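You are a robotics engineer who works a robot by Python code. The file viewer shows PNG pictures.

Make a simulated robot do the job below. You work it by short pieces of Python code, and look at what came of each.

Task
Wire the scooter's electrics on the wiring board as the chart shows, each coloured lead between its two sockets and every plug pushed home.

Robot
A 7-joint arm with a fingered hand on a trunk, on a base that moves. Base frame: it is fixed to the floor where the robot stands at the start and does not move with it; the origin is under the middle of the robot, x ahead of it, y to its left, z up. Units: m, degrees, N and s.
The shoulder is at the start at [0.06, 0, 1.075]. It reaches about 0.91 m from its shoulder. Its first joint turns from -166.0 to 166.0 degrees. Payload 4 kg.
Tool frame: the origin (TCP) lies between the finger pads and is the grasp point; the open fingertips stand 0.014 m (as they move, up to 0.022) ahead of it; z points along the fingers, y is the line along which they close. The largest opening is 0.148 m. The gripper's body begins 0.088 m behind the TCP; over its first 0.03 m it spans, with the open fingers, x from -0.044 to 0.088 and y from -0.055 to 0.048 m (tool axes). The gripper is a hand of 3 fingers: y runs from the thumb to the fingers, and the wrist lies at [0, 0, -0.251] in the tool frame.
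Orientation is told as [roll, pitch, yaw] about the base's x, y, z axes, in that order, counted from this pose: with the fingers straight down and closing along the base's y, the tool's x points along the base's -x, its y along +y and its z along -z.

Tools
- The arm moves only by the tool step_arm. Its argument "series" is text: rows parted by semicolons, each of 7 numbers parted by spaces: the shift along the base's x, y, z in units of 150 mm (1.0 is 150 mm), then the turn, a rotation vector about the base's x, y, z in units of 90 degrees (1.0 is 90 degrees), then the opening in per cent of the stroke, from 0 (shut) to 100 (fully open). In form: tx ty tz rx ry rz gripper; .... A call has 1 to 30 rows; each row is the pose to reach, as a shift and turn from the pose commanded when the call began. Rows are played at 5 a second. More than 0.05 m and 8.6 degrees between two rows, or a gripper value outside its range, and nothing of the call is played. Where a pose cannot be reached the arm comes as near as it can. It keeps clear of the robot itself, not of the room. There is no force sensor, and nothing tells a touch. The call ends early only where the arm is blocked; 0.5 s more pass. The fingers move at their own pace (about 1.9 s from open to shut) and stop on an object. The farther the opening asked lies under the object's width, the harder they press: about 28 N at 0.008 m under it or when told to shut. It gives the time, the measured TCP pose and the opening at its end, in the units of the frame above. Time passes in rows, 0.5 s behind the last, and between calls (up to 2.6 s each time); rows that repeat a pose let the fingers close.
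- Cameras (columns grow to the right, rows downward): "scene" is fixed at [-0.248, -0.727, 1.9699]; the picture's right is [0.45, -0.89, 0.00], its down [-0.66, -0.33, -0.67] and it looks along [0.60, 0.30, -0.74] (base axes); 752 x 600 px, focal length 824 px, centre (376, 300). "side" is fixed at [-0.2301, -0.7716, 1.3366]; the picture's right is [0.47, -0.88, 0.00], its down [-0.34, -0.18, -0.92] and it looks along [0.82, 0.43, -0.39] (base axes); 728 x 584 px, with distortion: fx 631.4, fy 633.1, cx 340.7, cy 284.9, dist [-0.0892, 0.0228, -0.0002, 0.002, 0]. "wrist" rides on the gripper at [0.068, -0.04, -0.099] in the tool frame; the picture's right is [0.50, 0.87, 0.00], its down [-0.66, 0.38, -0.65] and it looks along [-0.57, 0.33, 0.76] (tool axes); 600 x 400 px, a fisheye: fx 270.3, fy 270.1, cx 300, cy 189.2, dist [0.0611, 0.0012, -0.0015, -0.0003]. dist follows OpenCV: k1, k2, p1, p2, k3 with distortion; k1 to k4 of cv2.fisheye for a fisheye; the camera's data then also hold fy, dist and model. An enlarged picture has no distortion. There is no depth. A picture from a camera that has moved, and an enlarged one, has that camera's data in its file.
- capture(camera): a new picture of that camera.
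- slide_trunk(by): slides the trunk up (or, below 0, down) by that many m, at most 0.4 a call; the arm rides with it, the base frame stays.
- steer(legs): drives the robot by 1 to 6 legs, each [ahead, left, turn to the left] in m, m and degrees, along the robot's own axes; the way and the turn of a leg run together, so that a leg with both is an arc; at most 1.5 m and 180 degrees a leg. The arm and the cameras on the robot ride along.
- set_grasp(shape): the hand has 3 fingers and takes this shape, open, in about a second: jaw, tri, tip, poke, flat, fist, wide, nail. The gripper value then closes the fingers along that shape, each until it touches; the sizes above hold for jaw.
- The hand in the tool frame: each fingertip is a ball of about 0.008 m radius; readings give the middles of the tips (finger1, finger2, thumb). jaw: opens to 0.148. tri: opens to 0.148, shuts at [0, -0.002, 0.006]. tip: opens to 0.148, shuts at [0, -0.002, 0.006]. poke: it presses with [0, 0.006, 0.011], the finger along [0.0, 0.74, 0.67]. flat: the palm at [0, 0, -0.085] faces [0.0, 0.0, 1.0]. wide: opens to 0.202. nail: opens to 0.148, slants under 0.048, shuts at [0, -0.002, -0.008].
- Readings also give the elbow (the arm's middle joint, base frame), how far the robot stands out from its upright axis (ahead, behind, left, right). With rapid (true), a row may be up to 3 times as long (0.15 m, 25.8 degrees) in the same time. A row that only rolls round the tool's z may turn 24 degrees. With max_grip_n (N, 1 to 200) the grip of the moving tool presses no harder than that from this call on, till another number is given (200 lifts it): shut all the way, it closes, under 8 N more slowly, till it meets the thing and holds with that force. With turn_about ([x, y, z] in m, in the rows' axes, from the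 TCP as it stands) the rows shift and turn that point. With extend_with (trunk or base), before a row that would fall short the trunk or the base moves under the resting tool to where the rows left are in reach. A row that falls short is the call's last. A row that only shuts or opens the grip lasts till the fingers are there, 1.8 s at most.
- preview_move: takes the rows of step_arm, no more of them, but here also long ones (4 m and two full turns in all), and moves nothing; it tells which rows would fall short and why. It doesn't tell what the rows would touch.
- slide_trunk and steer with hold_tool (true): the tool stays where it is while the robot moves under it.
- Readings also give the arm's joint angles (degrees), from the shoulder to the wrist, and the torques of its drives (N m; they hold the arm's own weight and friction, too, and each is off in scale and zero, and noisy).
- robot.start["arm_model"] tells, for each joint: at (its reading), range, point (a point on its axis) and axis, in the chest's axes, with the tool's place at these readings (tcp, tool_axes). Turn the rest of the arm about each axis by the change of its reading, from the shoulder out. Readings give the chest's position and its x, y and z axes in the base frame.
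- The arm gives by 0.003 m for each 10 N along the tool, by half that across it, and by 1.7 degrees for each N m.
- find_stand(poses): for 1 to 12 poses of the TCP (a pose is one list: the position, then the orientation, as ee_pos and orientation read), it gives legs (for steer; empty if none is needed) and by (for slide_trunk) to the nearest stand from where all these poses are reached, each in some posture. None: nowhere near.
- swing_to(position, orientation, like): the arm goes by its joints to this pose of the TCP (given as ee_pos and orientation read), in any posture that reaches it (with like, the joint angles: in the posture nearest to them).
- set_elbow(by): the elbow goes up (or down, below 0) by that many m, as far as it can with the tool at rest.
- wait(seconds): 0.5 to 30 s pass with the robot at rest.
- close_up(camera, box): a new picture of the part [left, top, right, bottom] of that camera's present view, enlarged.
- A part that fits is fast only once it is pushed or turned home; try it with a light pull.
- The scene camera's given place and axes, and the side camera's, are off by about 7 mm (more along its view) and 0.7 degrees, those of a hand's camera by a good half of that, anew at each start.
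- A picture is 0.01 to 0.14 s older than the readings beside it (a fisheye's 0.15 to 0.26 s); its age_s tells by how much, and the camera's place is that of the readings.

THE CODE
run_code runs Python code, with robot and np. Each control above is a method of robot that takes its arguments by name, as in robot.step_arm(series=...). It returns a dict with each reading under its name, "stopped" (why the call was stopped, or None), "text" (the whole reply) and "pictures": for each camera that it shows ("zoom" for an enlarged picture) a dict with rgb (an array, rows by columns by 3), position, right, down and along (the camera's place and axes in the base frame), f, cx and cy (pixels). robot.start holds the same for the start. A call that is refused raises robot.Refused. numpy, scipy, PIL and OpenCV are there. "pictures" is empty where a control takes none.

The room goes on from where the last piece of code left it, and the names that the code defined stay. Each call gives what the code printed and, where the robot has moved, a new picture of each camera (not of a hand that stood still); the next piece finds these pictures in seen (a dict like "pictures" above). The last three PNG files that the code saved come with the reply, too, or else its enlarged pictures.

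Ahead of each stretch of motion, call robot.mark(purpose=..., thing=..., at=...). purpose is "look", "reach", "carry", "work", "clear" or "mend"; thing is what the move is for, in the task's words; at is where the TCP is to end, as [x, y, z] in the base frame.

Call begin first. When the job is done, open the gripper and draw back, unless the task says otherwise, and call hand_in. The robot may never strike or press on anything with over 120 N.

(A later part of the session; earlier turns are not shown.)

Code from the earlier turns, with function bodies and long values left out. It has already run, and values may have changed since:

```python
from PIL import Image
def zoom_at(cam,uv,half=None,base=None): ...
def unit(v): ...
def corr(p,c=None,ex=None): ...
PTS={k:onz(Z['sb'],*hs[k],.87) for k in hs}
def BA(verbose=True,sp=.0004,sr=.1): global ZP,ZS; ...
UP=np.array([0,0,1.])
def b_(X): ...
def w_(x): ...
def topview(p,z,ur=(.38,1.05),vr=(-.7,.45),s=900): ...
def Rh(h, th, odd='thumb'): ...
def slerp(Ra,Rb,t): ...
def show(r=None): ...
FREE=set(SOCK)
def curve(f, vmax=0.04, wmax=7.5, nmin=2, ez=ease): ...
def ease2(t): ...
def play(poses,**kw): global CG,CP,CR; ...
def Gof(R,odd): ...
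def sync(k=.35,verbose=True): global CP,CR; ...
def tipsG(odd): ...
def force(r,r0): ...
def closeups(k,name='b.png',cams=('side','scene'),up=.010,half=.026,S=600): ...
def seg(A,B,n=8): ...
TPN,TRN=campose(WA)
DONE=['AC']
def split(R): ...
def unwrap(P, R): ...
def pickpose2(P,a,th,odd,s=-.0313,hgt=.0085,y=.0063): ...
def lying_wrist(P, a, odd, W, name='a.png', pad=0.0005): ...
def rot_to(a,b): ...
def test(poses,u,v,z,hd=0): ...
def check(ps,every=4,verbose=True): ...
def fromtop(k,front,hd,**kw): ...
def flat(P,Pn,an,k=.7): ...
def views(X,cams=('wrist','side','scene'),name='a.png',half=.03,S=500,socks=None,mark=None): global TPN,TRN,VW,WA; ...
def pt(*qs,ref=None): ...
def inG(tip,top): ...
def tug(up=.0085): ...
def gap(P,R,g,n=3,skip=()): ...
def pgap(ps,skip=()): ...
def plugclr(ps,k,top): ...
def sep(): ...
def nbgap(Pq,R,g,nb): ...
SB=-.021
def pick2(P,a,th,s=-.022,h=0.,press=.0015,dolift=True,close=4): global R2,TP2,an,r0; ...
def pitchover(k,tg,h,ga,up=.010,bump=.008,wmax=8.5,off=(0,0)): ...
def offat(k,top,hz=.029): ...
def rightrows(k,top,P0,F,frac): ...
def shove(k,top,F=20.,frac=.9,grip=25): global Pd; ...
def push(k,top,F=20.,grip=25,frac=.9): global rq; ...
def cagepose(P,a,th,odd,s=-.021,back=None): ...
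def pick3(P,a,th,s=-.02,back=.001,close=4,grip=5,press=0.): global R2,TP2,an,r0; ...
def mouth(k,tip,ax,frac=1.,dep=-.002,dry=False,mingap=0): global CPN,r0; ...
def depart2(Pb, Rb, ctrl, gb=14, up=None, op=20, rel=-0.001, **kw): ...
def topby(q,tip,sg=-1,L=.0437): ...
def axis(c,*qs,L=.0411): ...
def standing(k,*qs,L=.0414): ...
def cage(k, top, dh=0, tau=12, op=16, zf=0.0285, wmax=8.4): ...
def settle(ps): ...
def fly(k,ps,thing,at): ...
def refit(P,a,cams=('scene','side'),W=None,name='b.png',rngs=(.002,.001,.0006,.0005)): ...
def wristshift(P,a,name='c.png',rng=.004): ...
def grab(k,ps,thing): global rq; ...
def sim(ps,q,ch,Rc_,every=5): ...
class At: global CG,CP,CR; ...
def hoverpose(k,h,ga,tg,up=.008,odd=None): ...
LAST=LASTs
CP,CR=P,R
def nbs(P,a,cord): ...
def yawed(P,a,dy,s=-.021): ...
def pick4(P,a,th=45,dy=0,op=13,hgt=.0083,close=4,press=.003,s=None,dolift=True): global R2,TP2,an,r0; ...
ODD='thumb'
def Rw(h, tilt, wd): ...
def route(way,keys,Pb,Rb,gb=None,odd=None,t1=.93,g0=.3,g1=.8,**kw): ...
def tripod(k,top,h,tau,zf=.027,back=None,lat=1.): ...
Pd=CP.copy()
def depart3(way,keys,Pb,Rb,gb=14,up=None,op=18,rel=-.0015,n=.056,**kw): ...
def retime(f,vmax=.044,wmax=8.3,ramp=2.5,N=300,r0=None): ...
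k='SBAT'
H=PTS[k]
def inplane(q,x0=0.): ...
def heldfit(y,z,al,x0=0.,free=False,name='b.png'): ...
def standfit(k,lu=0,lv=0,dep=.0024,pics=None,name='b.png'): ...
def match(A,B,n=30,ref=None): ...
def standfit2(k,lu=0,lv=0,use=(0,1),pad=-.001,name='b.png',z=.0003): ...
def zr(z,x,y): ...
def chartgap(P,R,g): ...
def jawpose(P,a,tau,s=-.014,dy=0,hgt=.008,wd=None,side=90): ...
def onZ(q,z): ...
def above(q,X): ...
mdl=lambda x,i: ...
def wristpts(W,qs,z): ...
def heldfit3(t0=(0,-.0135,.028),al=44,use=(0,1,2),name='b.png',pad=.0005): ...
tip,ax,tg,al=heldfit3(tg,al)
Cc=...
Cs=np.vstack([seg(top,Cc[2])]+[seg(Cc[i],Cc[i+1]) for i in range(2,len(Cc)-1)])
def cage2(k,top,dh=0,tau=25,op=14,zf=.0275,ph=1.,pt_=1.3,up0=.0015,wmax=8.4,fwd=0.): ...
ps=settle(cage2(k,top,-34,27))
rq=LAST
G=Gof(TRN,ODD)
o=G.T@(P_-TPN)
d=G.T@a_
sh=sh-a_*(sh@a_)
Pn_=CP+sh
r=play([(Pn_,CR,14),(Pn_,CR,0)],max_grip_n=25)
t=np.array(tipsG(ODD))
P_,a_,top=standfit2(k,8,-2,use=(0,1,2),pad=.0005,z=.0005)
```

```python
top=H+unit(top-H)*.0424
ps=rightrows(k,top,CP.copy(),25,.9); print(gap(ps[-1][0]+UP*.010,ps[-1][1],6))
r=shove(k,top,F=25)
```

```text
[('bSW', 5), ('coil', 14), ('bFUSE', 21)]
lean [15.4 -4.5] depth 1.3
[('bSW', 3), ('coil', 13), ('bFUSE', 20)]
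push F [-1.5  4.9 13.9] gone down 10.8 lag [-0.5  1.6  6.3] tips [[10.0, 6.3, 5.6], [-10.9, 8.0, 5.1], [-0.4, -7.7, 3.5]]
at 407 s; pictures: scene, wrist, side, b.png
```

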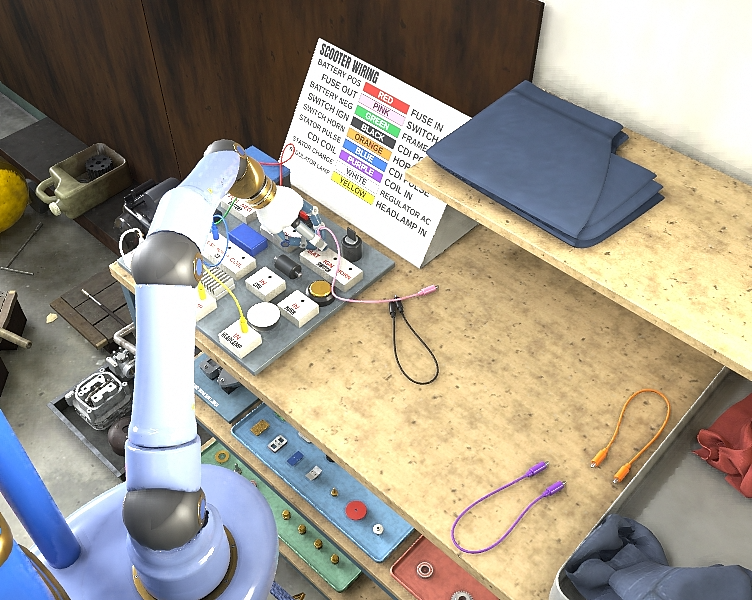

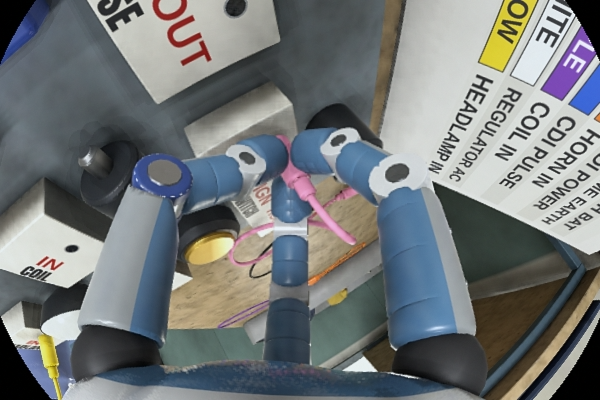

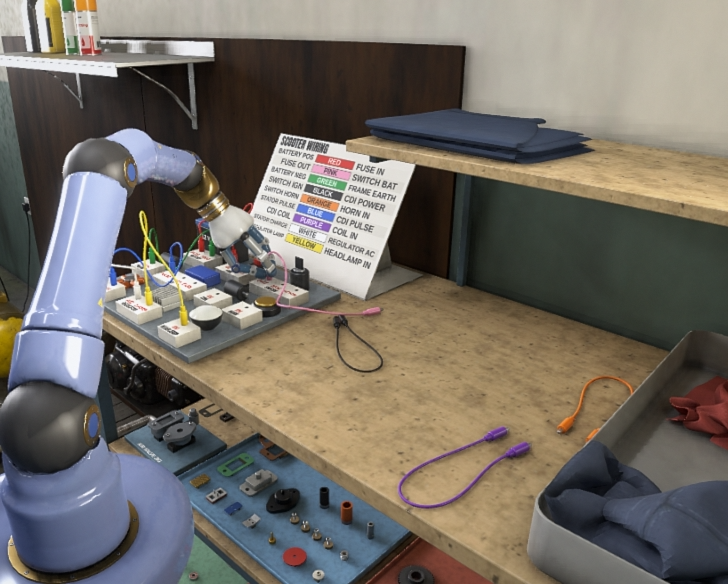

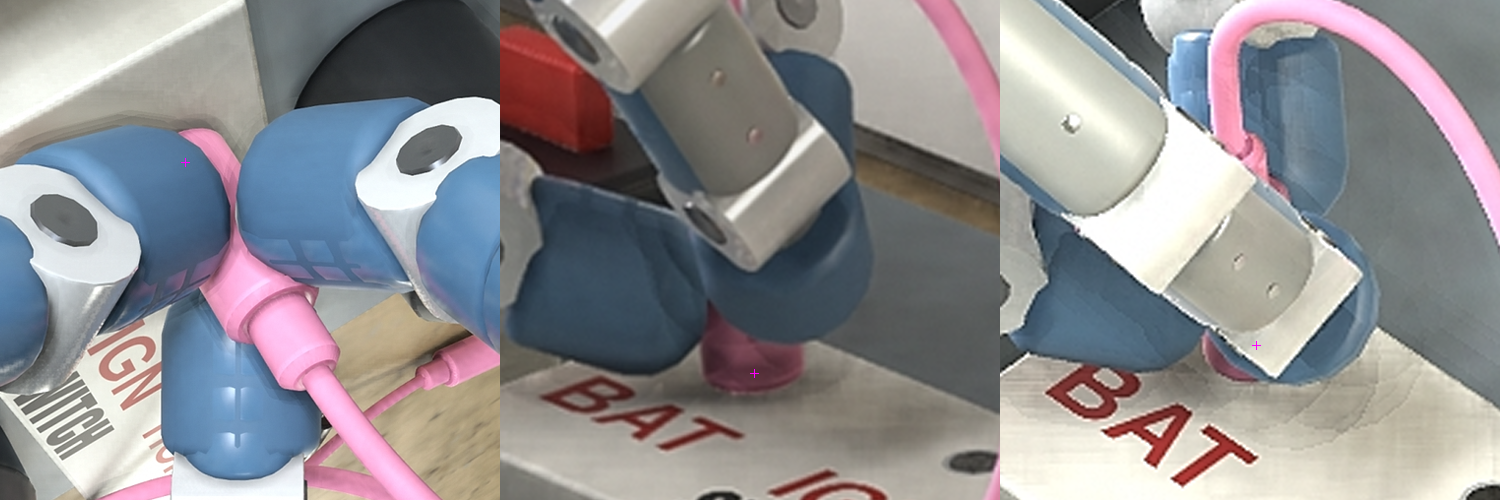

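```python
robot.mark(purpose='work',thing='light pull on pink plug in SWITCH BAT',at=(Pd+UP*.0095).tolist())
tug(.0095); print(tipsG(ODD))
views(H+UP*.016,half=.03,mark=H,name='b.png')
z=corr(zoom_at('scene',(390,310),110)); Image.fromarray(topview(z,ZP,(.6,.95),(-.3,.1),2000)).save('a.png')
```

```text
pull F [-0.9  4.  -2.2] rose 0.9 lag [ 0.3  1.6 -2.3]
[[9.0, 4.8, 5.2], [-11.2, 7.2, 5.3], [-0.5, -9.1, 3.6]]
at 408 s; pictures: scene, wrist, side, b.png, a.png
```

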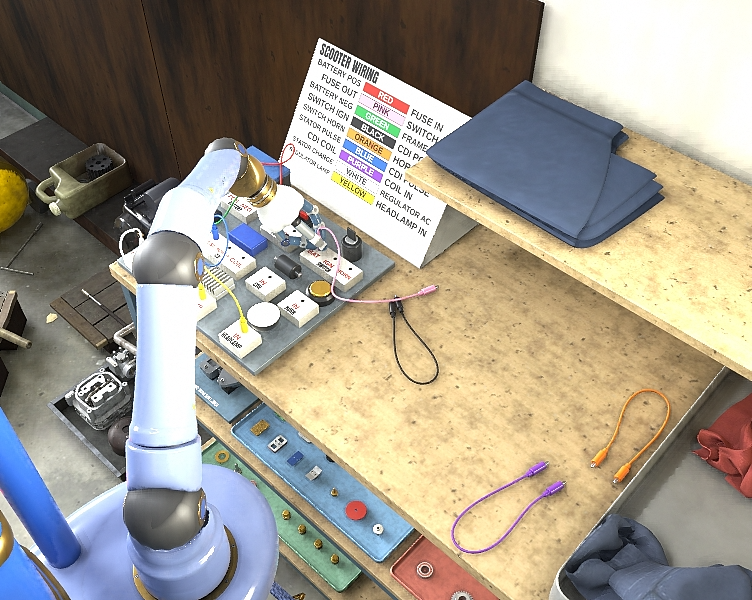

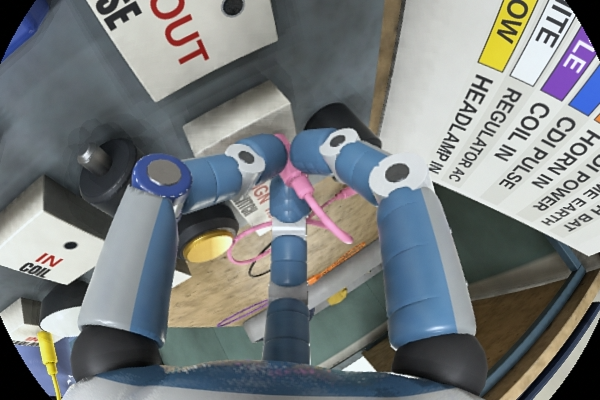

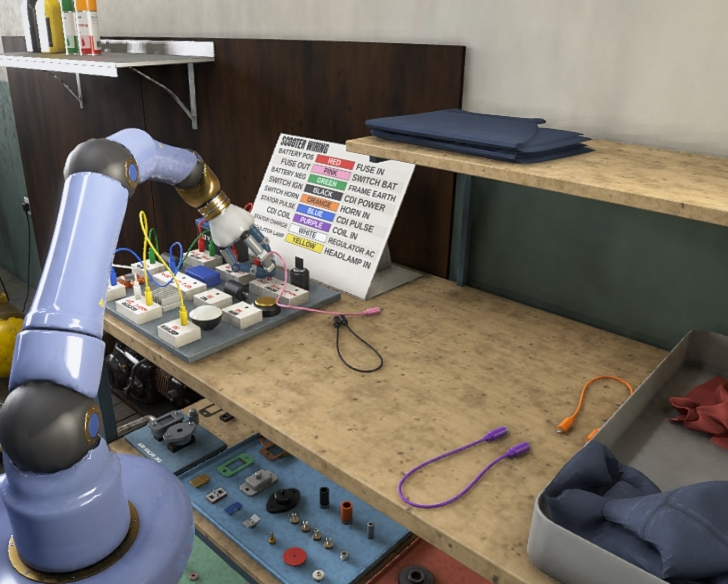

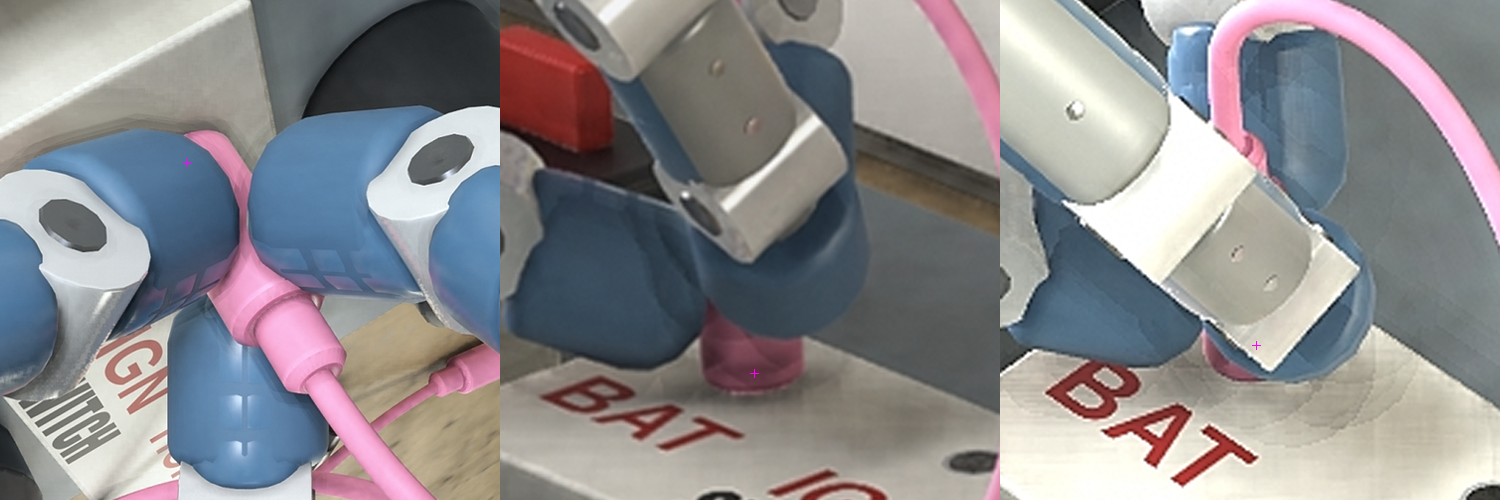

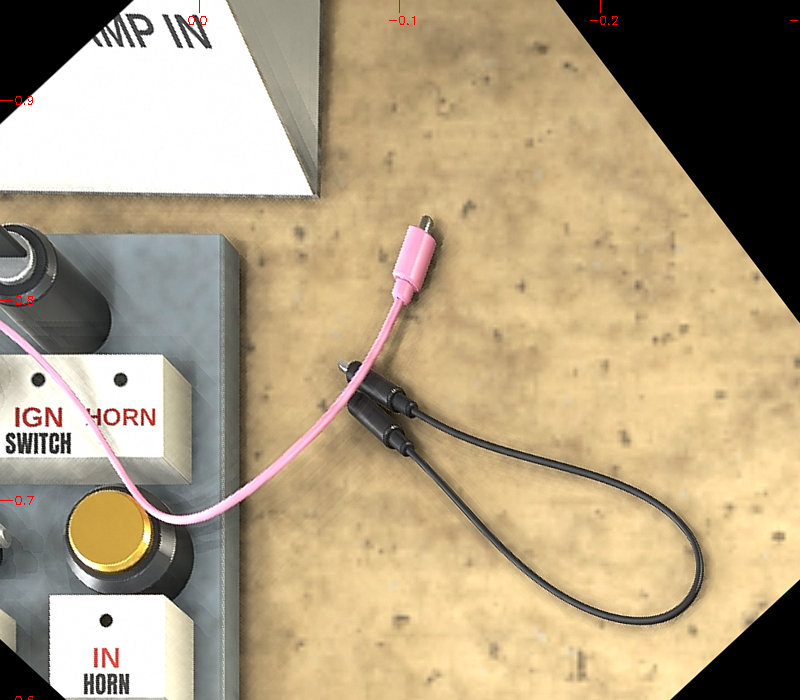

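```python
K1,ak1=fromtop('pink1',(.834,-.112),-15)
B1,ab1=fromtop('black1',(.765,-.0765),55,name='c.png',rng=.003)
B2,ab2=fromtop('black2',(.749,-.077),50,name='b.png',rng=.003)
```

```text
pink1 front(b) [ 0.8327 -0.1117  0.8257] hd -19.9 pitch 0.3 0.15 231
black1 front(b) [ 0.7629 -0.0775  0.8263] hd 58.0 pitch 1.2 0.15 161
black2 front(b) [ 0.7485 -0.0786  0.8255] hd 47.7 pitch 0.5 0.15 159
at 408 s; pictures: l.png, c.png, b.png
```

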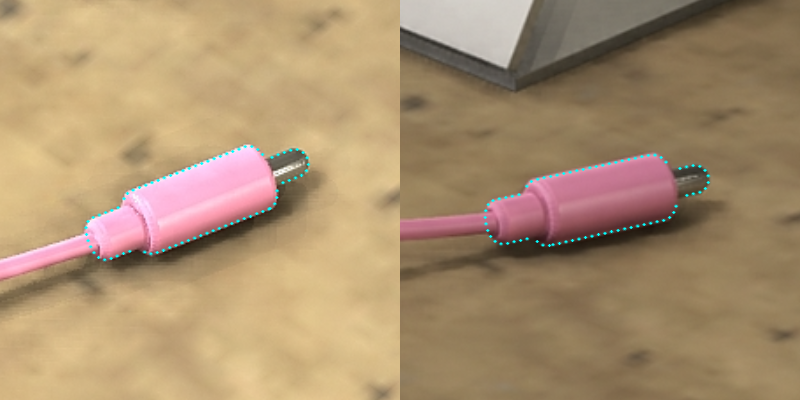

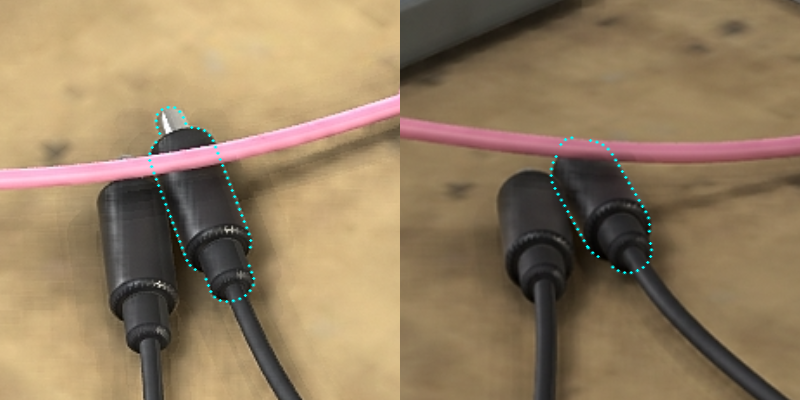

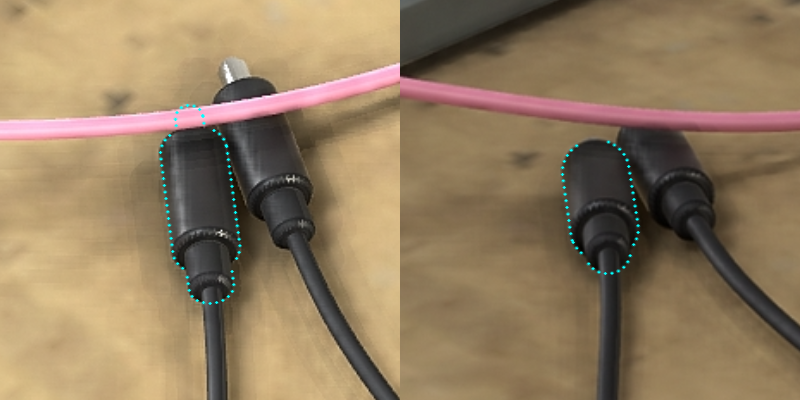

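```python
K1=np.r_[K1[:2],ZP]; ak1=unit(ak1*[1,1,0]); B1=np.r_[B1[:2],ZP]; B2=np.r_[B2[:2],ZP]; ab1=unit(ab1*[1,1,0]); ab2=unit(ab2*[1,1,0])
NB=nbs(B1,ab1,(.73,-.14))+nbs(B2,ab2,(.70,-.125))
for dy in (-4,0,4):
    Pq,Rq=pickpose2(*yawed(K1,ak1,dy),44,ODD,s=SB,hgt=.0083); print(dy,gap(Pq,Rq,13),nbgap(Pq,Rq,13,NB),chartgap(Pq,Rq,13))
Pq,Rq=pickpose2(K1,ak1,44,ODD,s=SB,hgt=.0083); Pb=Pq+UP*.024-ak1*.004
test({'pick':(Pq,Rq)},.126,-.16,.914)
print(np.round(b_(CP),3),unwrap(CP,CR)[1],np.degrees(np.linalg.norm(split(CR)[0])))
ps=settle(depart3([(.675,.085,.975),(.66,0,.975),(.73,-.085,.925),tuple(b_(Pb)+[-.02,.003,.018])],[(.2,165,28,160),(.45,230,18,180),(.7,300,30,170)],Pb,Rq,gb=13,op=18,r0=.9,t1=.93))
check(ps,3); pgap(ps)
for h in (160,175,190,205,220,240):
    P,R=hoverpose('FOUT',h,44,tg); print(h,gap(P-UP*.011,R,4,n=3),gap(P-UP*.011,R,14,n=2))
```

```text
-4 [('board', 15), ('bSW', 35), ('horn', 60)] ([16.4, 14.6, 14.5, 24.1, 25.5, 27.8], -1.8) 37
0 [('board', 17), ('bSW', 36), ('horn', 63)] ([19.9, 17.9, 16.6, 27.5, 28.6, 30.8], -1.8) 39
4 [('board', 19), ('bSW', 38), ('horn', 66)] ([19.6, 21.3, 19.1, 30.7, 32.0, 34.2], -1.8) 41
  pick       [ -35   33  -28   98  -31   17 -117] 0.0 shelf 0.105
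[0.734 0.1   0.882] -222.94271879207943 35.091675159290375
   2 [-42  39  -6  67 -33  70  92] [0.731 0.102 0.892] 0.236
   5 [-40  31  -1  69 -30  70  78] [0.712 0.109 0.947] 0.212
   8 [-32  19   5  81 -25  65  51] [0.672 0.082 0.976] 0.183
   11 [-23  14   8  86 -17  64  18] [0.658 0.046 0.982] 0.151
   14 [-15  12  10  89 -11  64 -14] [0.658 0.01  0.977] 0.122
   17 [ -9  11  11  91 -10  60 -42] [ 0.668 -0.022  0.968] 0.099
   20 [ -6  11  12  95 -14  54 -66] [ 0.685 -0.048  0.956] 0.086
   23 [ -3  11  13  99 -20  45 -87] [ 0.707 -0.07   0.941] 0.079
   26 [ -3  14  13 101 -32  38 -99] [ 0.736 -0.088  0.921] 0.078
   29 [  -9   20    8  102  -54   32 -101] [ 0.772 -0.098  0.893] 0.091
   32 [-10  28   6  97 -60  30 -99] [ 0.809 -0.103  0.86 ] 0.092
   33 [-10  28   6  97 -60  30 -99] [ 0.81  -0.103  0.86 ] 0.092
rows 34 ik err 0.0001 shelf gap 0.077 joint margin 43 lowest [38, 40, 45, 63, 79, 101, 116, 126, 132, 136, 139, 140, 140, 139, 138, 136, 133, 129, 125, 120, 115, 109, 104, 98, 91, 84, 77, 71, 63, 52, 38, 25, 21, 20]
least gap ('bSW', 2) at row 0 of 34 [2, 3, 9, 26, 43, 62, 75, 85, 91, 97, 102, 104, 104, 103, 102, 101, 97, 93, 90, 87, 86, 86, 86, 88, 87, 83, 75, 68, 61, 50, 40, 35, 32, 32]
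160 [('plugFIN', 3), ('bFUSE', 8), ('cdi', 9)] [('plugFIN', 3), ('bFUSE', 3)]
175 [('plugFIN', 2), ('bFUSE', 8), ('cdi', 16)] [('plugFIN', 0), ('bFUSE', 3)]
190 [('plugFIN', 4), ('bFUSE', 8), ('coil', 16)] [('plugFIN', 1), ('bFUSE', 3)]
205 [('coil', 8), ('bFUSE', 8), ('plugFIN', 9)] [('bFUSE', 3), ('coil', 4)]
220 [('bFUSE', 8), ('coil', 8), ('plugFIN', 15)] [('bFUSE', 3), ('coil', 4)]
240 [('bFUSE', 8), ('bSW', 12), ('coil', 16)] [('bFUSE', 3), ('bSW', 8)]
at 408 s; pictures: none, as the robot has not moved
```

```python
ps=settle(depart3([(.68,.08,.97),(.67,0,.968),(.735,-.085,.92),tuple(b_(Pb)+[-.02,.003,.018])],[(.2,172,28,160),(.45,240,22,172),(.7,305,31,167)],Pb,Rq,gb=13,op=18,r0=.9,t1=.95,wmax=8.5,ramp=1.6))
print(len(ps)); check(ps,40); pgap(ps)
if len(ps)<=31:
    r=fly(k,ps,'pink lead second plug',Pq); show(); closeups(k,S=400,name='c.png'); W=sync()
    P_,a_=refit(K1,ak1); Pn,an_=lying_wrist(np.r_[P_[:2],ZP],unit(a_*[1,1,0]),ODD,W)
```

```text
32
   31 [ -9  28   7  97 -61  30 -98] [ 0.81  -0.103  0.86 ] 0.092
rows 32 ik err 0.0001 shelf gap 0.078 joint margin 43 lowest [38, 40, 45, 63, 75, 94, 108, 117, 124, 128, 131, 133, 133, 133, 132, 130, 126, 122, 118, 113, 108, 103, 97, 90, 83, 75, 67, 57, 43, 27, 21, 20]
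least gap ('bSW', 2) at row 0 of 32 [2, 3, 9, 26, 39, 57, 67, 76, 83, 88, 94, 97, 97, 97, 96, 94, 90, 86, 82, 80, 80, 80, 82, 83, 79, 72, 65, 57, 43, 36, 32, 32]
at 408 s; pictures: none, as the robot has not moved
```

```python
Rq_=Rh(-27,43)
ps=settle(depart3([(.68,.08,.97),(.67,0,.968),(.735,-.085,.92),tuple(b_(Pb)+[-.02,.003,.018])],[(.2,172,28,160),(.45,238,22,170),(.7,300,31,163)],Pb,Rq_,gb=13,op=18,r0=.9,t1=.97,wmax=8.5,ramp=1.6))
print(len(ps)); check(ps,40); pgap(ps)
if len(ps)<=31:
    r=fly(k,ps,'pink lead second plug',Pq); show(); closeups(k,S=400,name='c.png'); W=sync()
    P_,a_=refit(K1,ak1); Pn,an_=lying_wrist(np.r_[P_[:2],ZP],unit(a_*[1,1,0]),ODD,W)
```

```text
32
   31 [-10  30   8  93 -59  38 -95] [ 0.81  -0.103  0.86 ] 0.09
rows 32 ik err 0.0001 shelf gap 0.077 joint margin 43 lowest [38, 40, 45, 63, 74, 93, 107, 116, 123, 128, 131, 133, 133, 133, 133, 131, 127, 123, 119, 114, 109, 104, 98, 92, 84, 75, 67, 56, 42, 26, 21, 20]
least gap ('bSW', 2) at row 0 of 32 [2, 3, 9, 26, 38, 56, 66, 75, 82, 87, 93, 96, 97, 97, 96, 95, 91, 87, 83, 81, 79, 79, 80, 84, 80, 73, 66, 57, 43, 35, 31, 31]
at 408 s; pictures: none, as the robot has not moved
```

```python
def fly(k,ps,thing,at):
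    n0=max(1,len(ps)-30)
    robot.mark(purpose='clear',thing='plug in '+k,at=ps[4][0].tolist())
    r=play(ps[:n0])
    if k in FREE: DONE.append(k); FREE.remove(k)
    robot.mark(purpose='reach',thing=thing,at=at.tolist())
    return play(ps[n0:])
ps=settle(depart3([(.68,.08,.97),(.67,0,.968),(.735,-.085,.92),tuple(b_(Pb)+[-.02,.003,.018])],[(.2,172,28,160),(.45,240,22,172),(.7,305,31,167)],Pb,Rq,gb=13,op=18,r0=.9,t1=.95,wmax=8.5,ramp=1.6))
print(len(ps))
r=fly(k,ps,'pink lead second plug',Pq); show(); closeups(k,S=400,name='c.png'); W=sync()
P_,a_=refit(K1,ak1); Pn,an_=lying_wrist(np.r_[P_[:2],ZP],unit(a_*[1,1,0]),ODD,W)
```

```text
32
t 414.8 tcp(b) [ 0.8105 -0.1025  0.8593] ori [-44.1, 0.0, 53.7] open 0.0195 q [-9.5, 27.8, 6.0, 97.2, -60.5, 30.0, -98.1] elbow [ 0.3721 -0.1224  1.1967] chest [ 0.1261 -0.1598  0.9146]
tips [ 14.8   8.6   5.9 -14.6   8.7   6.2   0.9 -18.    5.8] tau [-0.33, -20.99, -0.14, -4.98, -0.38, -0.09, -0.03]
err mm [ 0.   0.1 -0.1] deg [-0.07 -0.11 -0.4 ]
front(b) [ 0.8331 -0.1115  0.8254] hd -20.7 pitch 0.4 0.14 131
wrist sees it off by [1.3 1.1 0. ] turn 2.5 0.06 27
at 415 s; pictures: scene, wrist, side, c.png, b.png, a.png
```

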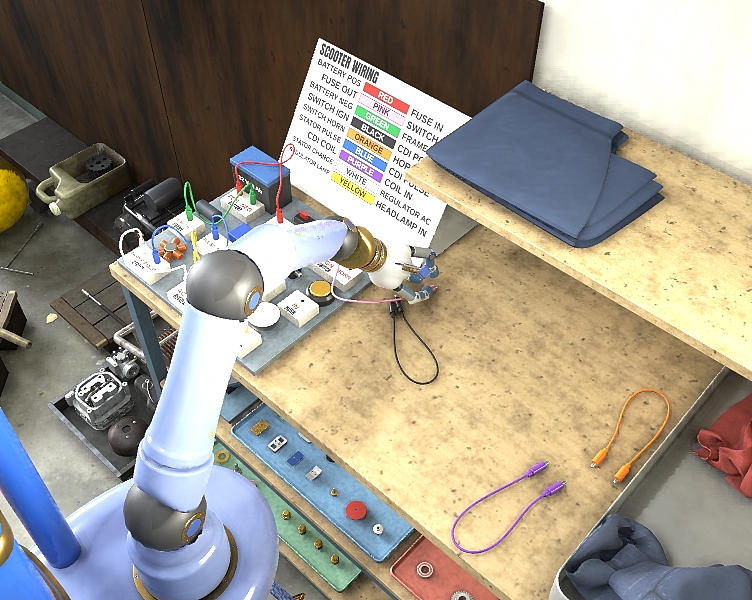

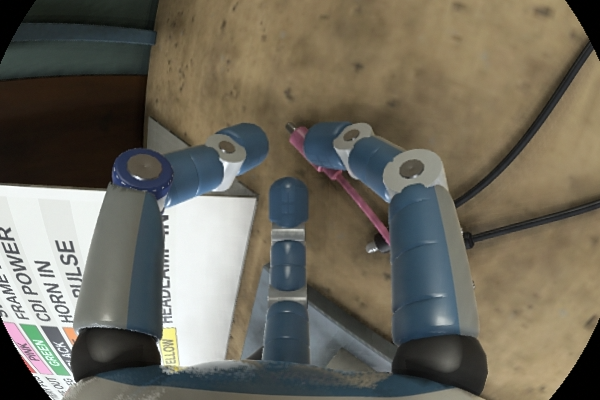

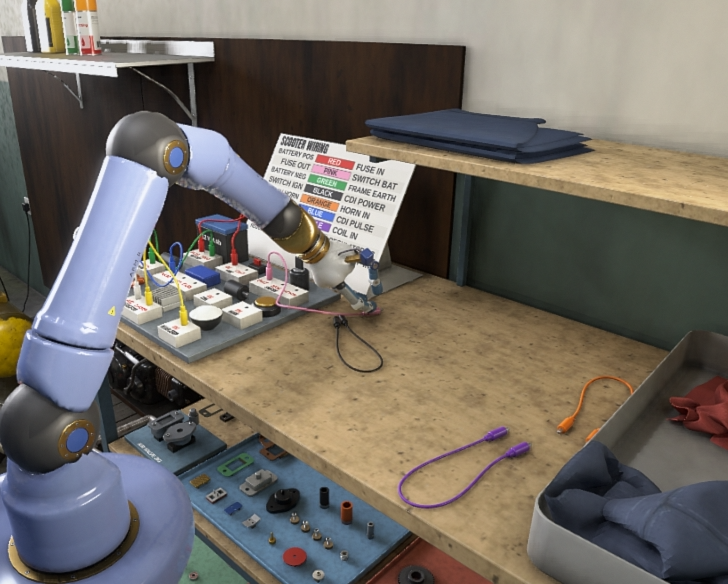

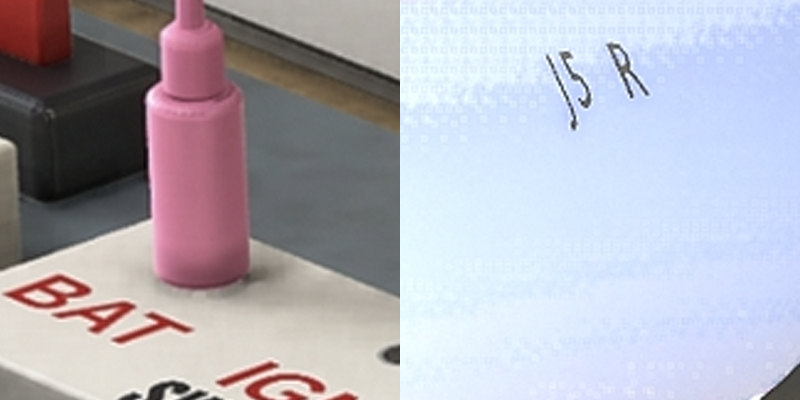

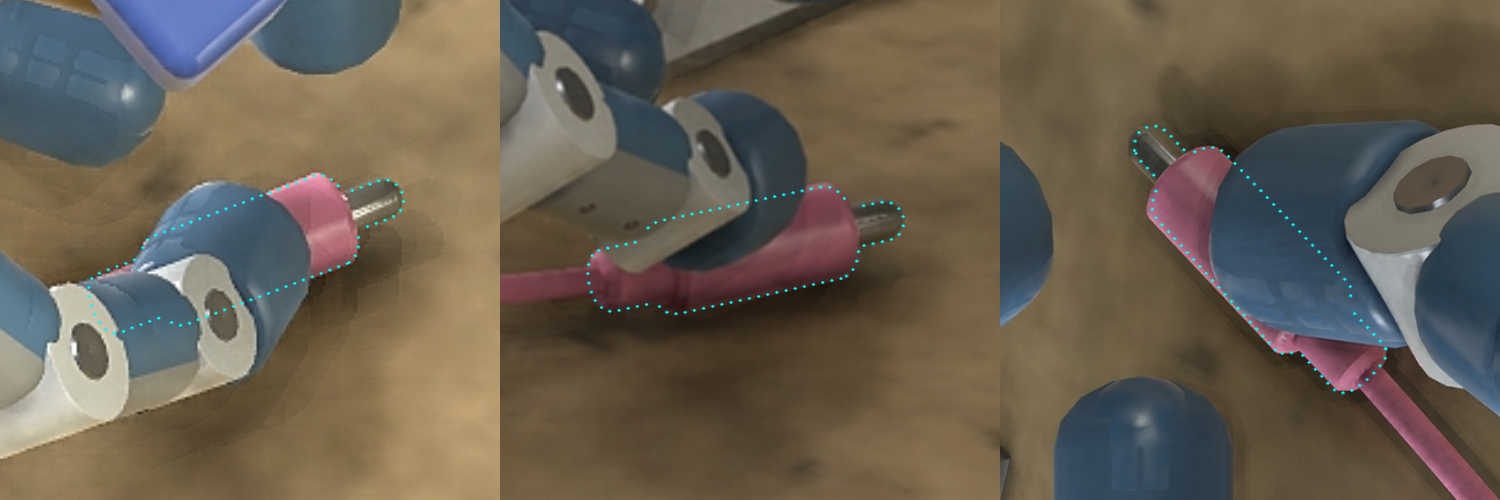

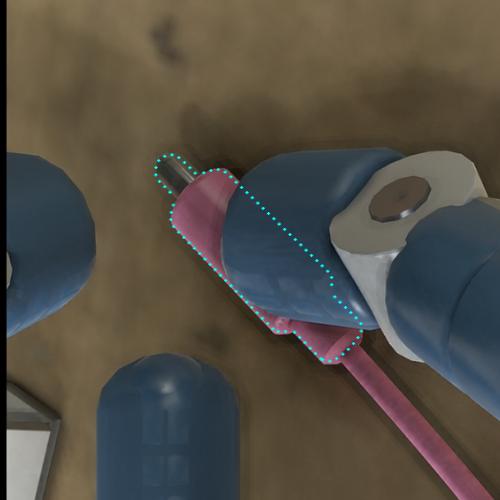

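```python
Pm,am=flat(np.r_[P_[:2],ZP],Pn,unit(an_+a_),k=.5)
pick4(Pm,am,43,dy=0,op=13)
```

```text
tcp-cmd [-1.3  0.4  1.2] F [-0.1 -0.2  3.9] tips [[11.9, 3.2, 4.3], [-11.8, 1.9, 4.3], [0.3, -11.3, 5.5]] open 0.0134 sep 23.7
lifted: tips [[12.5, 4.4, 5.2], [-11.1, 3.6, 5.5], [-0.2, -10.2, 3.9]] open 0.0128 sep 23.6
at 418 s; pictures: scene, wrist, side, b.png, a.png
```

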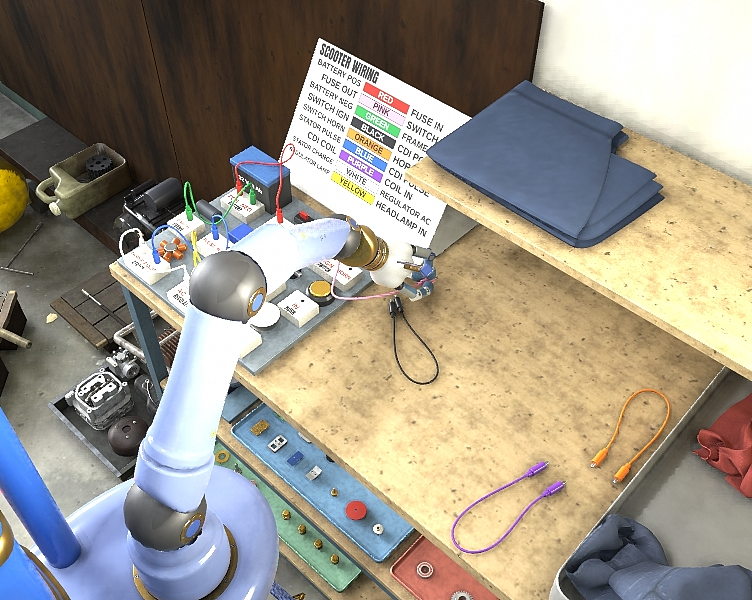

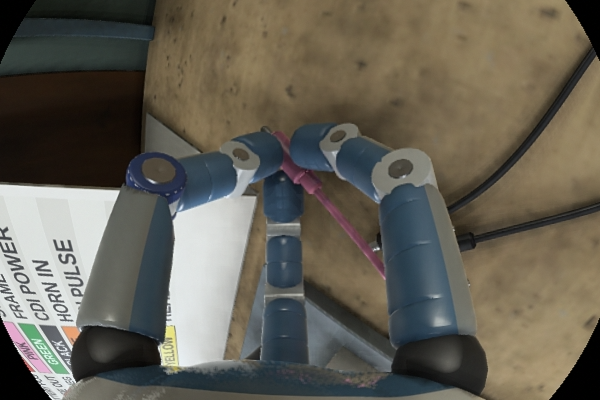

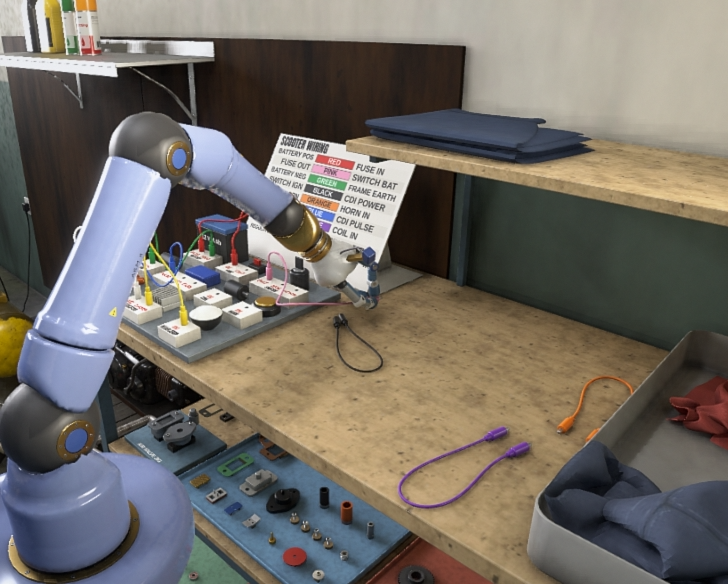

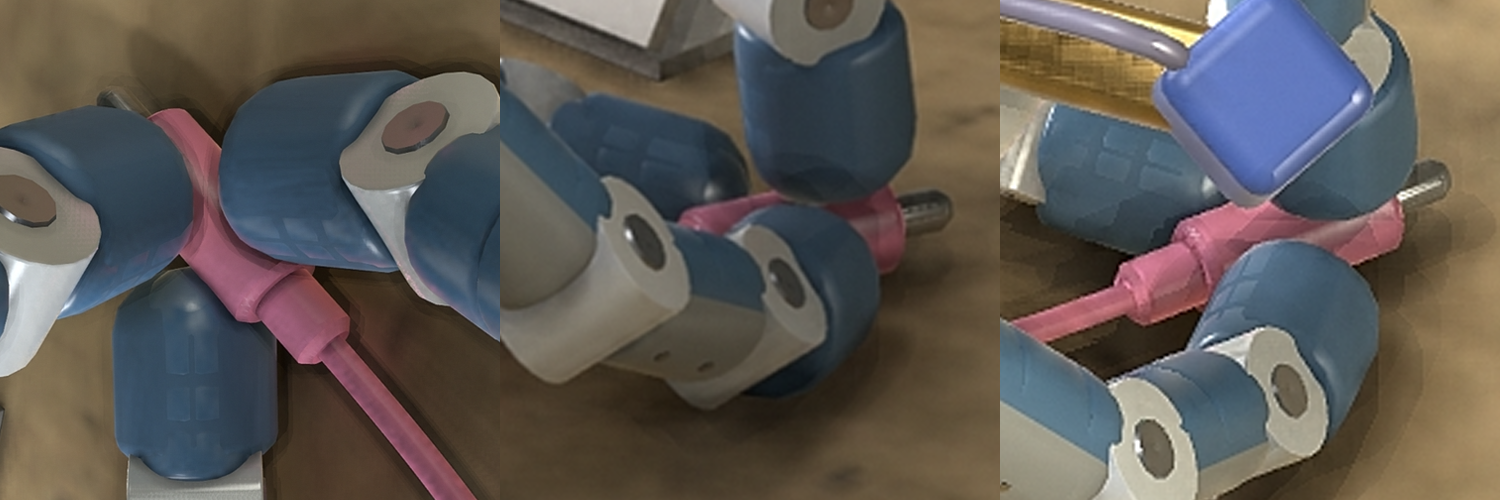

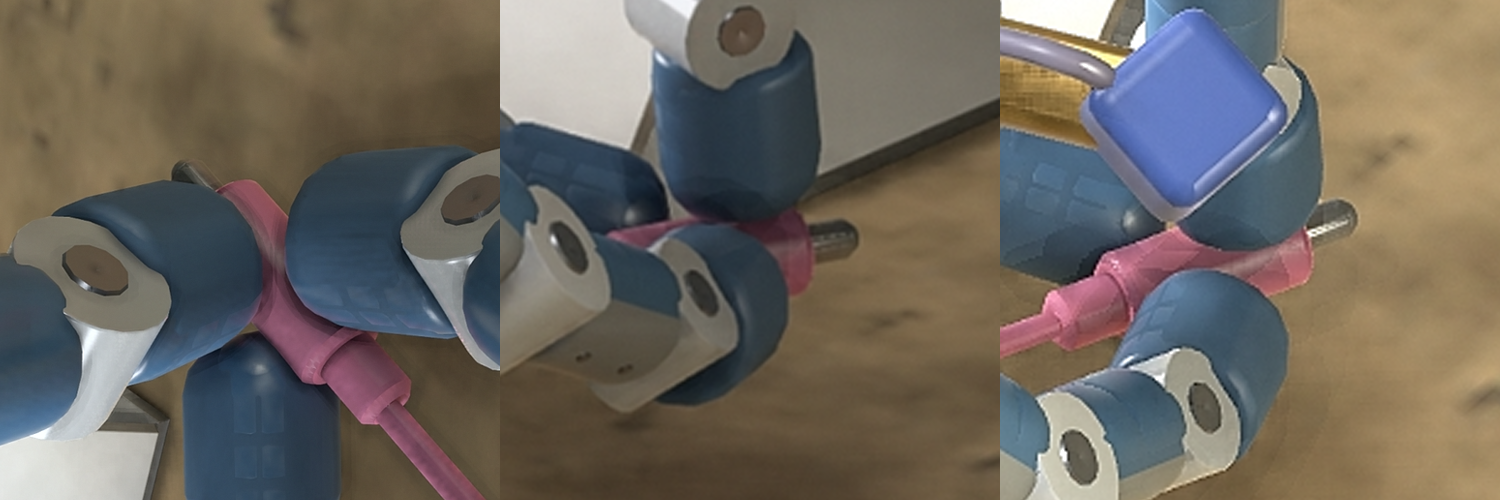

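```python
k='FOUT'; H=PTS[k]
c=pt((191,177),(842,238),(1341,217)); top_=pt((395,410),(1052,318)); tip=c+unit(c-top_)*.0026; tg,al=inG(tip,top_)
Pb,Rb=hoverpose(k,196,al,tg)
ps=route([(.795,-.092,.895),(.74,-.03,.965),(.70,.08,.995),(.705,.15,.96),tuple(b_(Pb)+[-.006,-.002,.02])],[(.2,322,34,163),(.45,270,22,175),(.7,220,28,190)],Pb,Rb,t1=.93)
ps=settle(ps); check(ps,3); pgap(ps)
```

```text
point [ 838.2 -112.3  849.8] miss [0.3 0.1 0.3]
point [797.1 -99.  853.1] miss [0.6 0.6]
tip in hand [ -0.6 -15.3  28.6] alpha 42.4 beta -1.5 len 45.8
   2 [  -3   23   15   92  -41   41 -107] [ 0.785 -0.084  0.91 ] 0.056
   5 [ -4  21  17  85 -28  53 -96] [ 0.754 -0.05   0.949] 0.054
   8 [ -7  21  16  80 -20  61 -77] [ 0.734 -0.02   0.971] 0.064
   11 [-12  20  14  77 -16  65 -53] [0.717 0.016 0.988] 0.091
   14 [-18  19  12  78 -15  63 -27] [0.704 0.058 0.996] 0.128
   17 [-25  18   9  81 -17  55   2] [0.698 0.11  0.987] 0.177
   20 [-35  19   2  92 -27  33  37] [0.711 0.158 0.947] 0.222
   23 [-38  25  -2  94 -32  24  46] [0.73  0.169 0.897] 0.234
   24 [-38  25  -2  94 -32  24  46] [0.73  0.169 0.897] 0.234
rows 25 ik err 0.0001 shelf gap 0.052 joint margin 50 lowest [30, 49, 72, 88, 101, 110, 118, 125, 132, 138, 144, 150, 154, 157, 159, 158, 154, 148, 139, 126, 106, 81, 62, 56, 56]
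least gap ('plugFIN', 12) at row 23 of 25 [42, 55, 69, 76, 79, 81, 83, 87, 88, 89, 91, 94, 96, 98, 96, 94, 91, 86, 80, 74, 58, 32, 17, 12, 12]
at 418 s; pictures: none, as the robot has not moved
```

```python
robot.mark(purpose='carry',thing='pink lead plug to FUSE OUT',at=Pb.tolist())
r=play(ps); show(); print(tipsG(ODD),sep())
views(H+UP*.024,half=.034,socks=[k],mark=H)
```

```text
t 422.8 tcp(b) [0.7303 0.1692 0.8964] ori [42.3, 0.0, -89.6] open 0.0128 q [-38.0, 24.7, -2.5, 94.0, -31.4, 24.1, 44.6] elbow [ 0.3204 -0.0556  1.2046] chest [ 0.126  -0.1598  0.9146]
tips [ 12.5   4.4   5.2 -11.1   3.6   5.5   0.2 -10.5   3.7] tau [0.13, -21.13, -0.4, -5.3, -0.17, -0.59, -0.06]
[[12.5, 4.4, 5.2], [-11.1, 3.6, 5.5], [0.2, -10.5, 3.7]] 23.61546103721035
FOUT 2.5 NO;
at 423 s; pictures: scene, wrist, side, a.png
```

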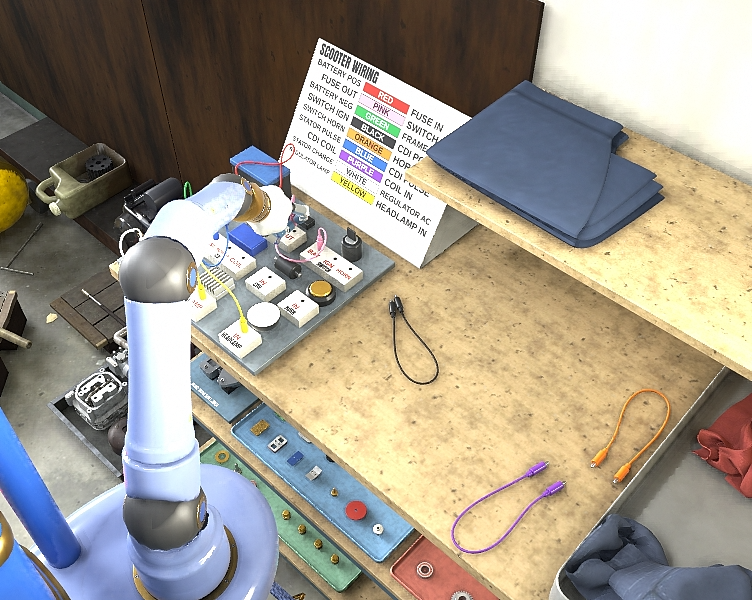

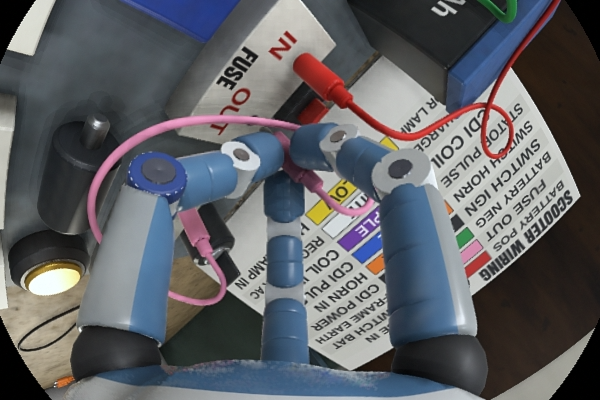

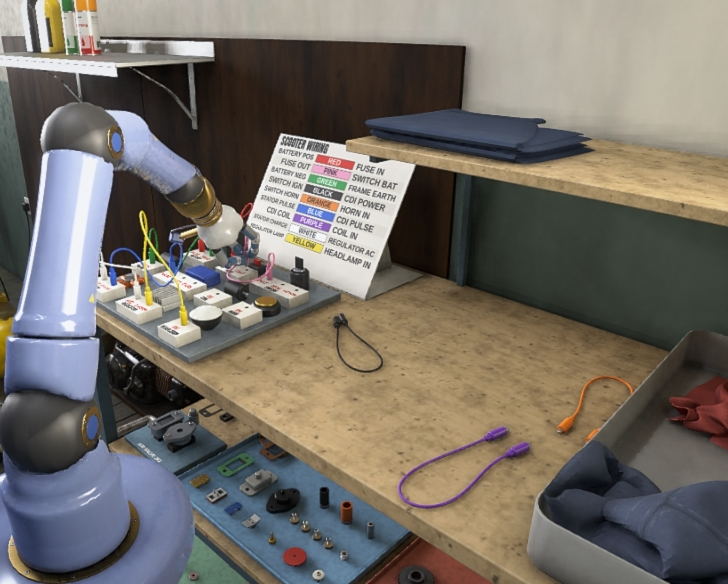

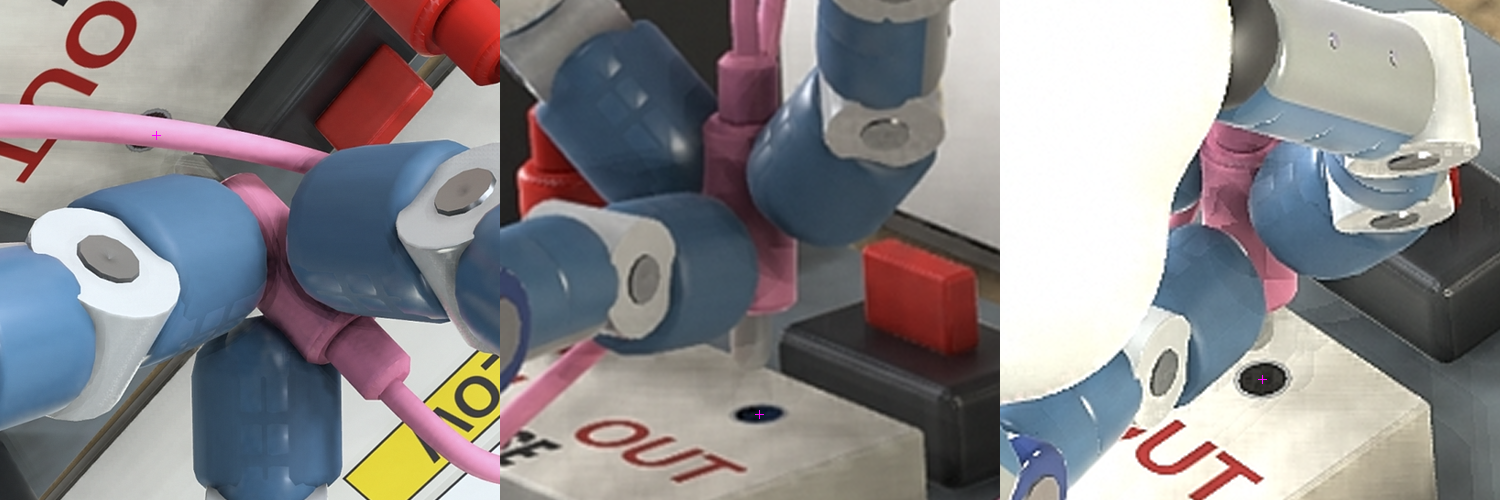

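```python
c=pt((187,169),(750,347),(1256,328),ref=H)
pt((750,347),(1256,328),ref=H); print(b_(inplane((187,169),0.)-H)*1000)
tip,ax,top=axis(c,(398,386),(751,58))
mouth(k,tip,ax,1.,dep=-.0045,dry=True)
views(H+UP*.03,half=.085,S=600,name='b.png')
```

```text
point [-0.3  0.7  9.1] miss [0.9 0.6 0.5]
point [-0.4  0.2  9.9] miss [0.2 0.2]
[-2.7275  1.2553  9.7044]
lean [6.  2.4] res 1.0 tip [-0.6  0.6  6.5]
tip in hand [ -1.3 -15.8  28.8] alpha 48.7 beta -0.7 len 44.2
[('coil', 7), ('bFUSE', 7), ('plugFIN', 10)] tilt 49
not moved
at 423 s; pictures: b.png
```

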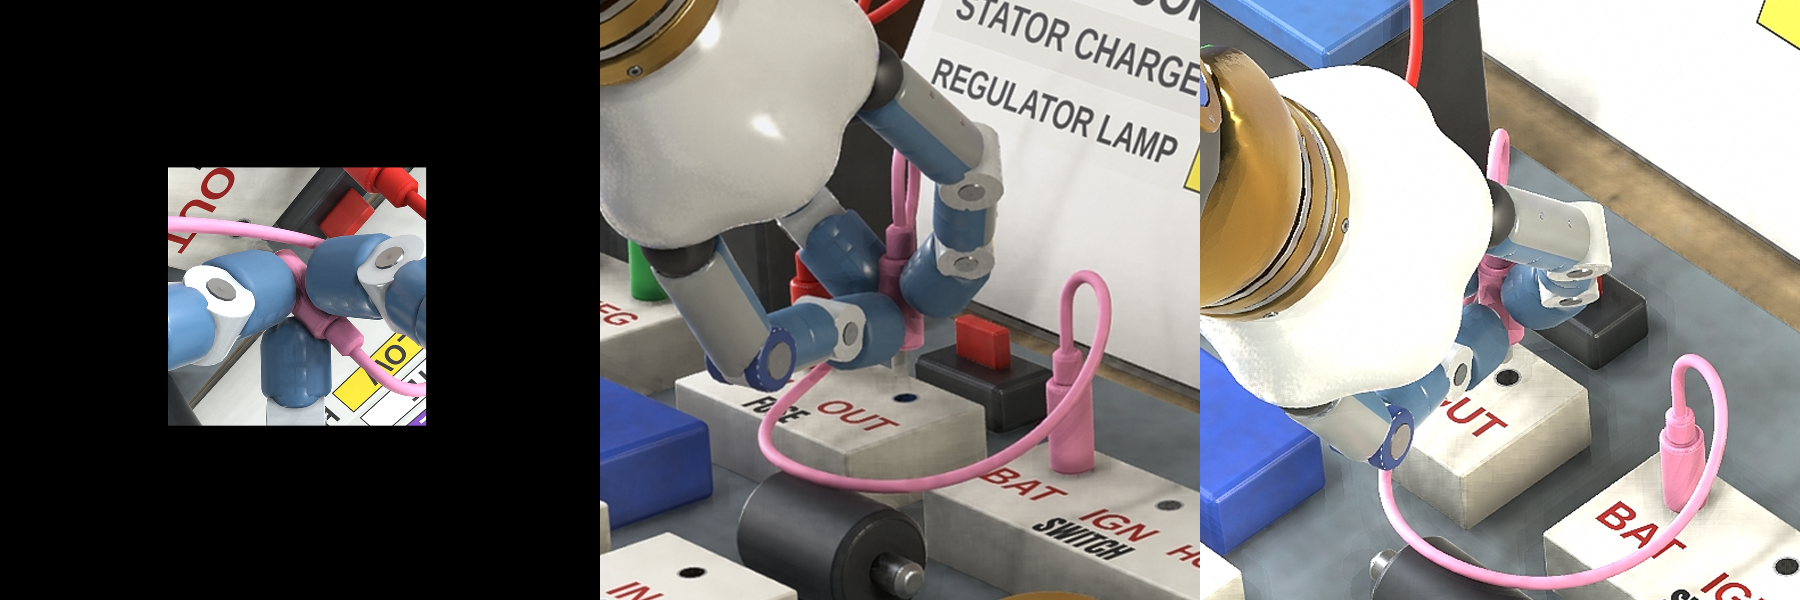

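```python
tip=tip+w_([-.0002,0,.0004])
robot.mark(purpose='carry',thing='pink lead plug into FUSE OUT',at=(CP-UP*.012).tolist())
f=mouth(k,tip,ax,1.,dep=-.0045)
views(H+UP*.022,half=.034,mark=H)
```

```text
[('coil', 6), ('bFUSE', 7), ('plugFIN', 9)] tilt 49
F [-4.4 -0.9  6. ] tips [[10.6, 4.4, 5.1], [-10.9, 5.2, 5.1], [-0.2, -11.0, 2.9]] lag [-0.4  0.7  1. ]
at 424 s; pictures: scene, wrist, side, a.png
```

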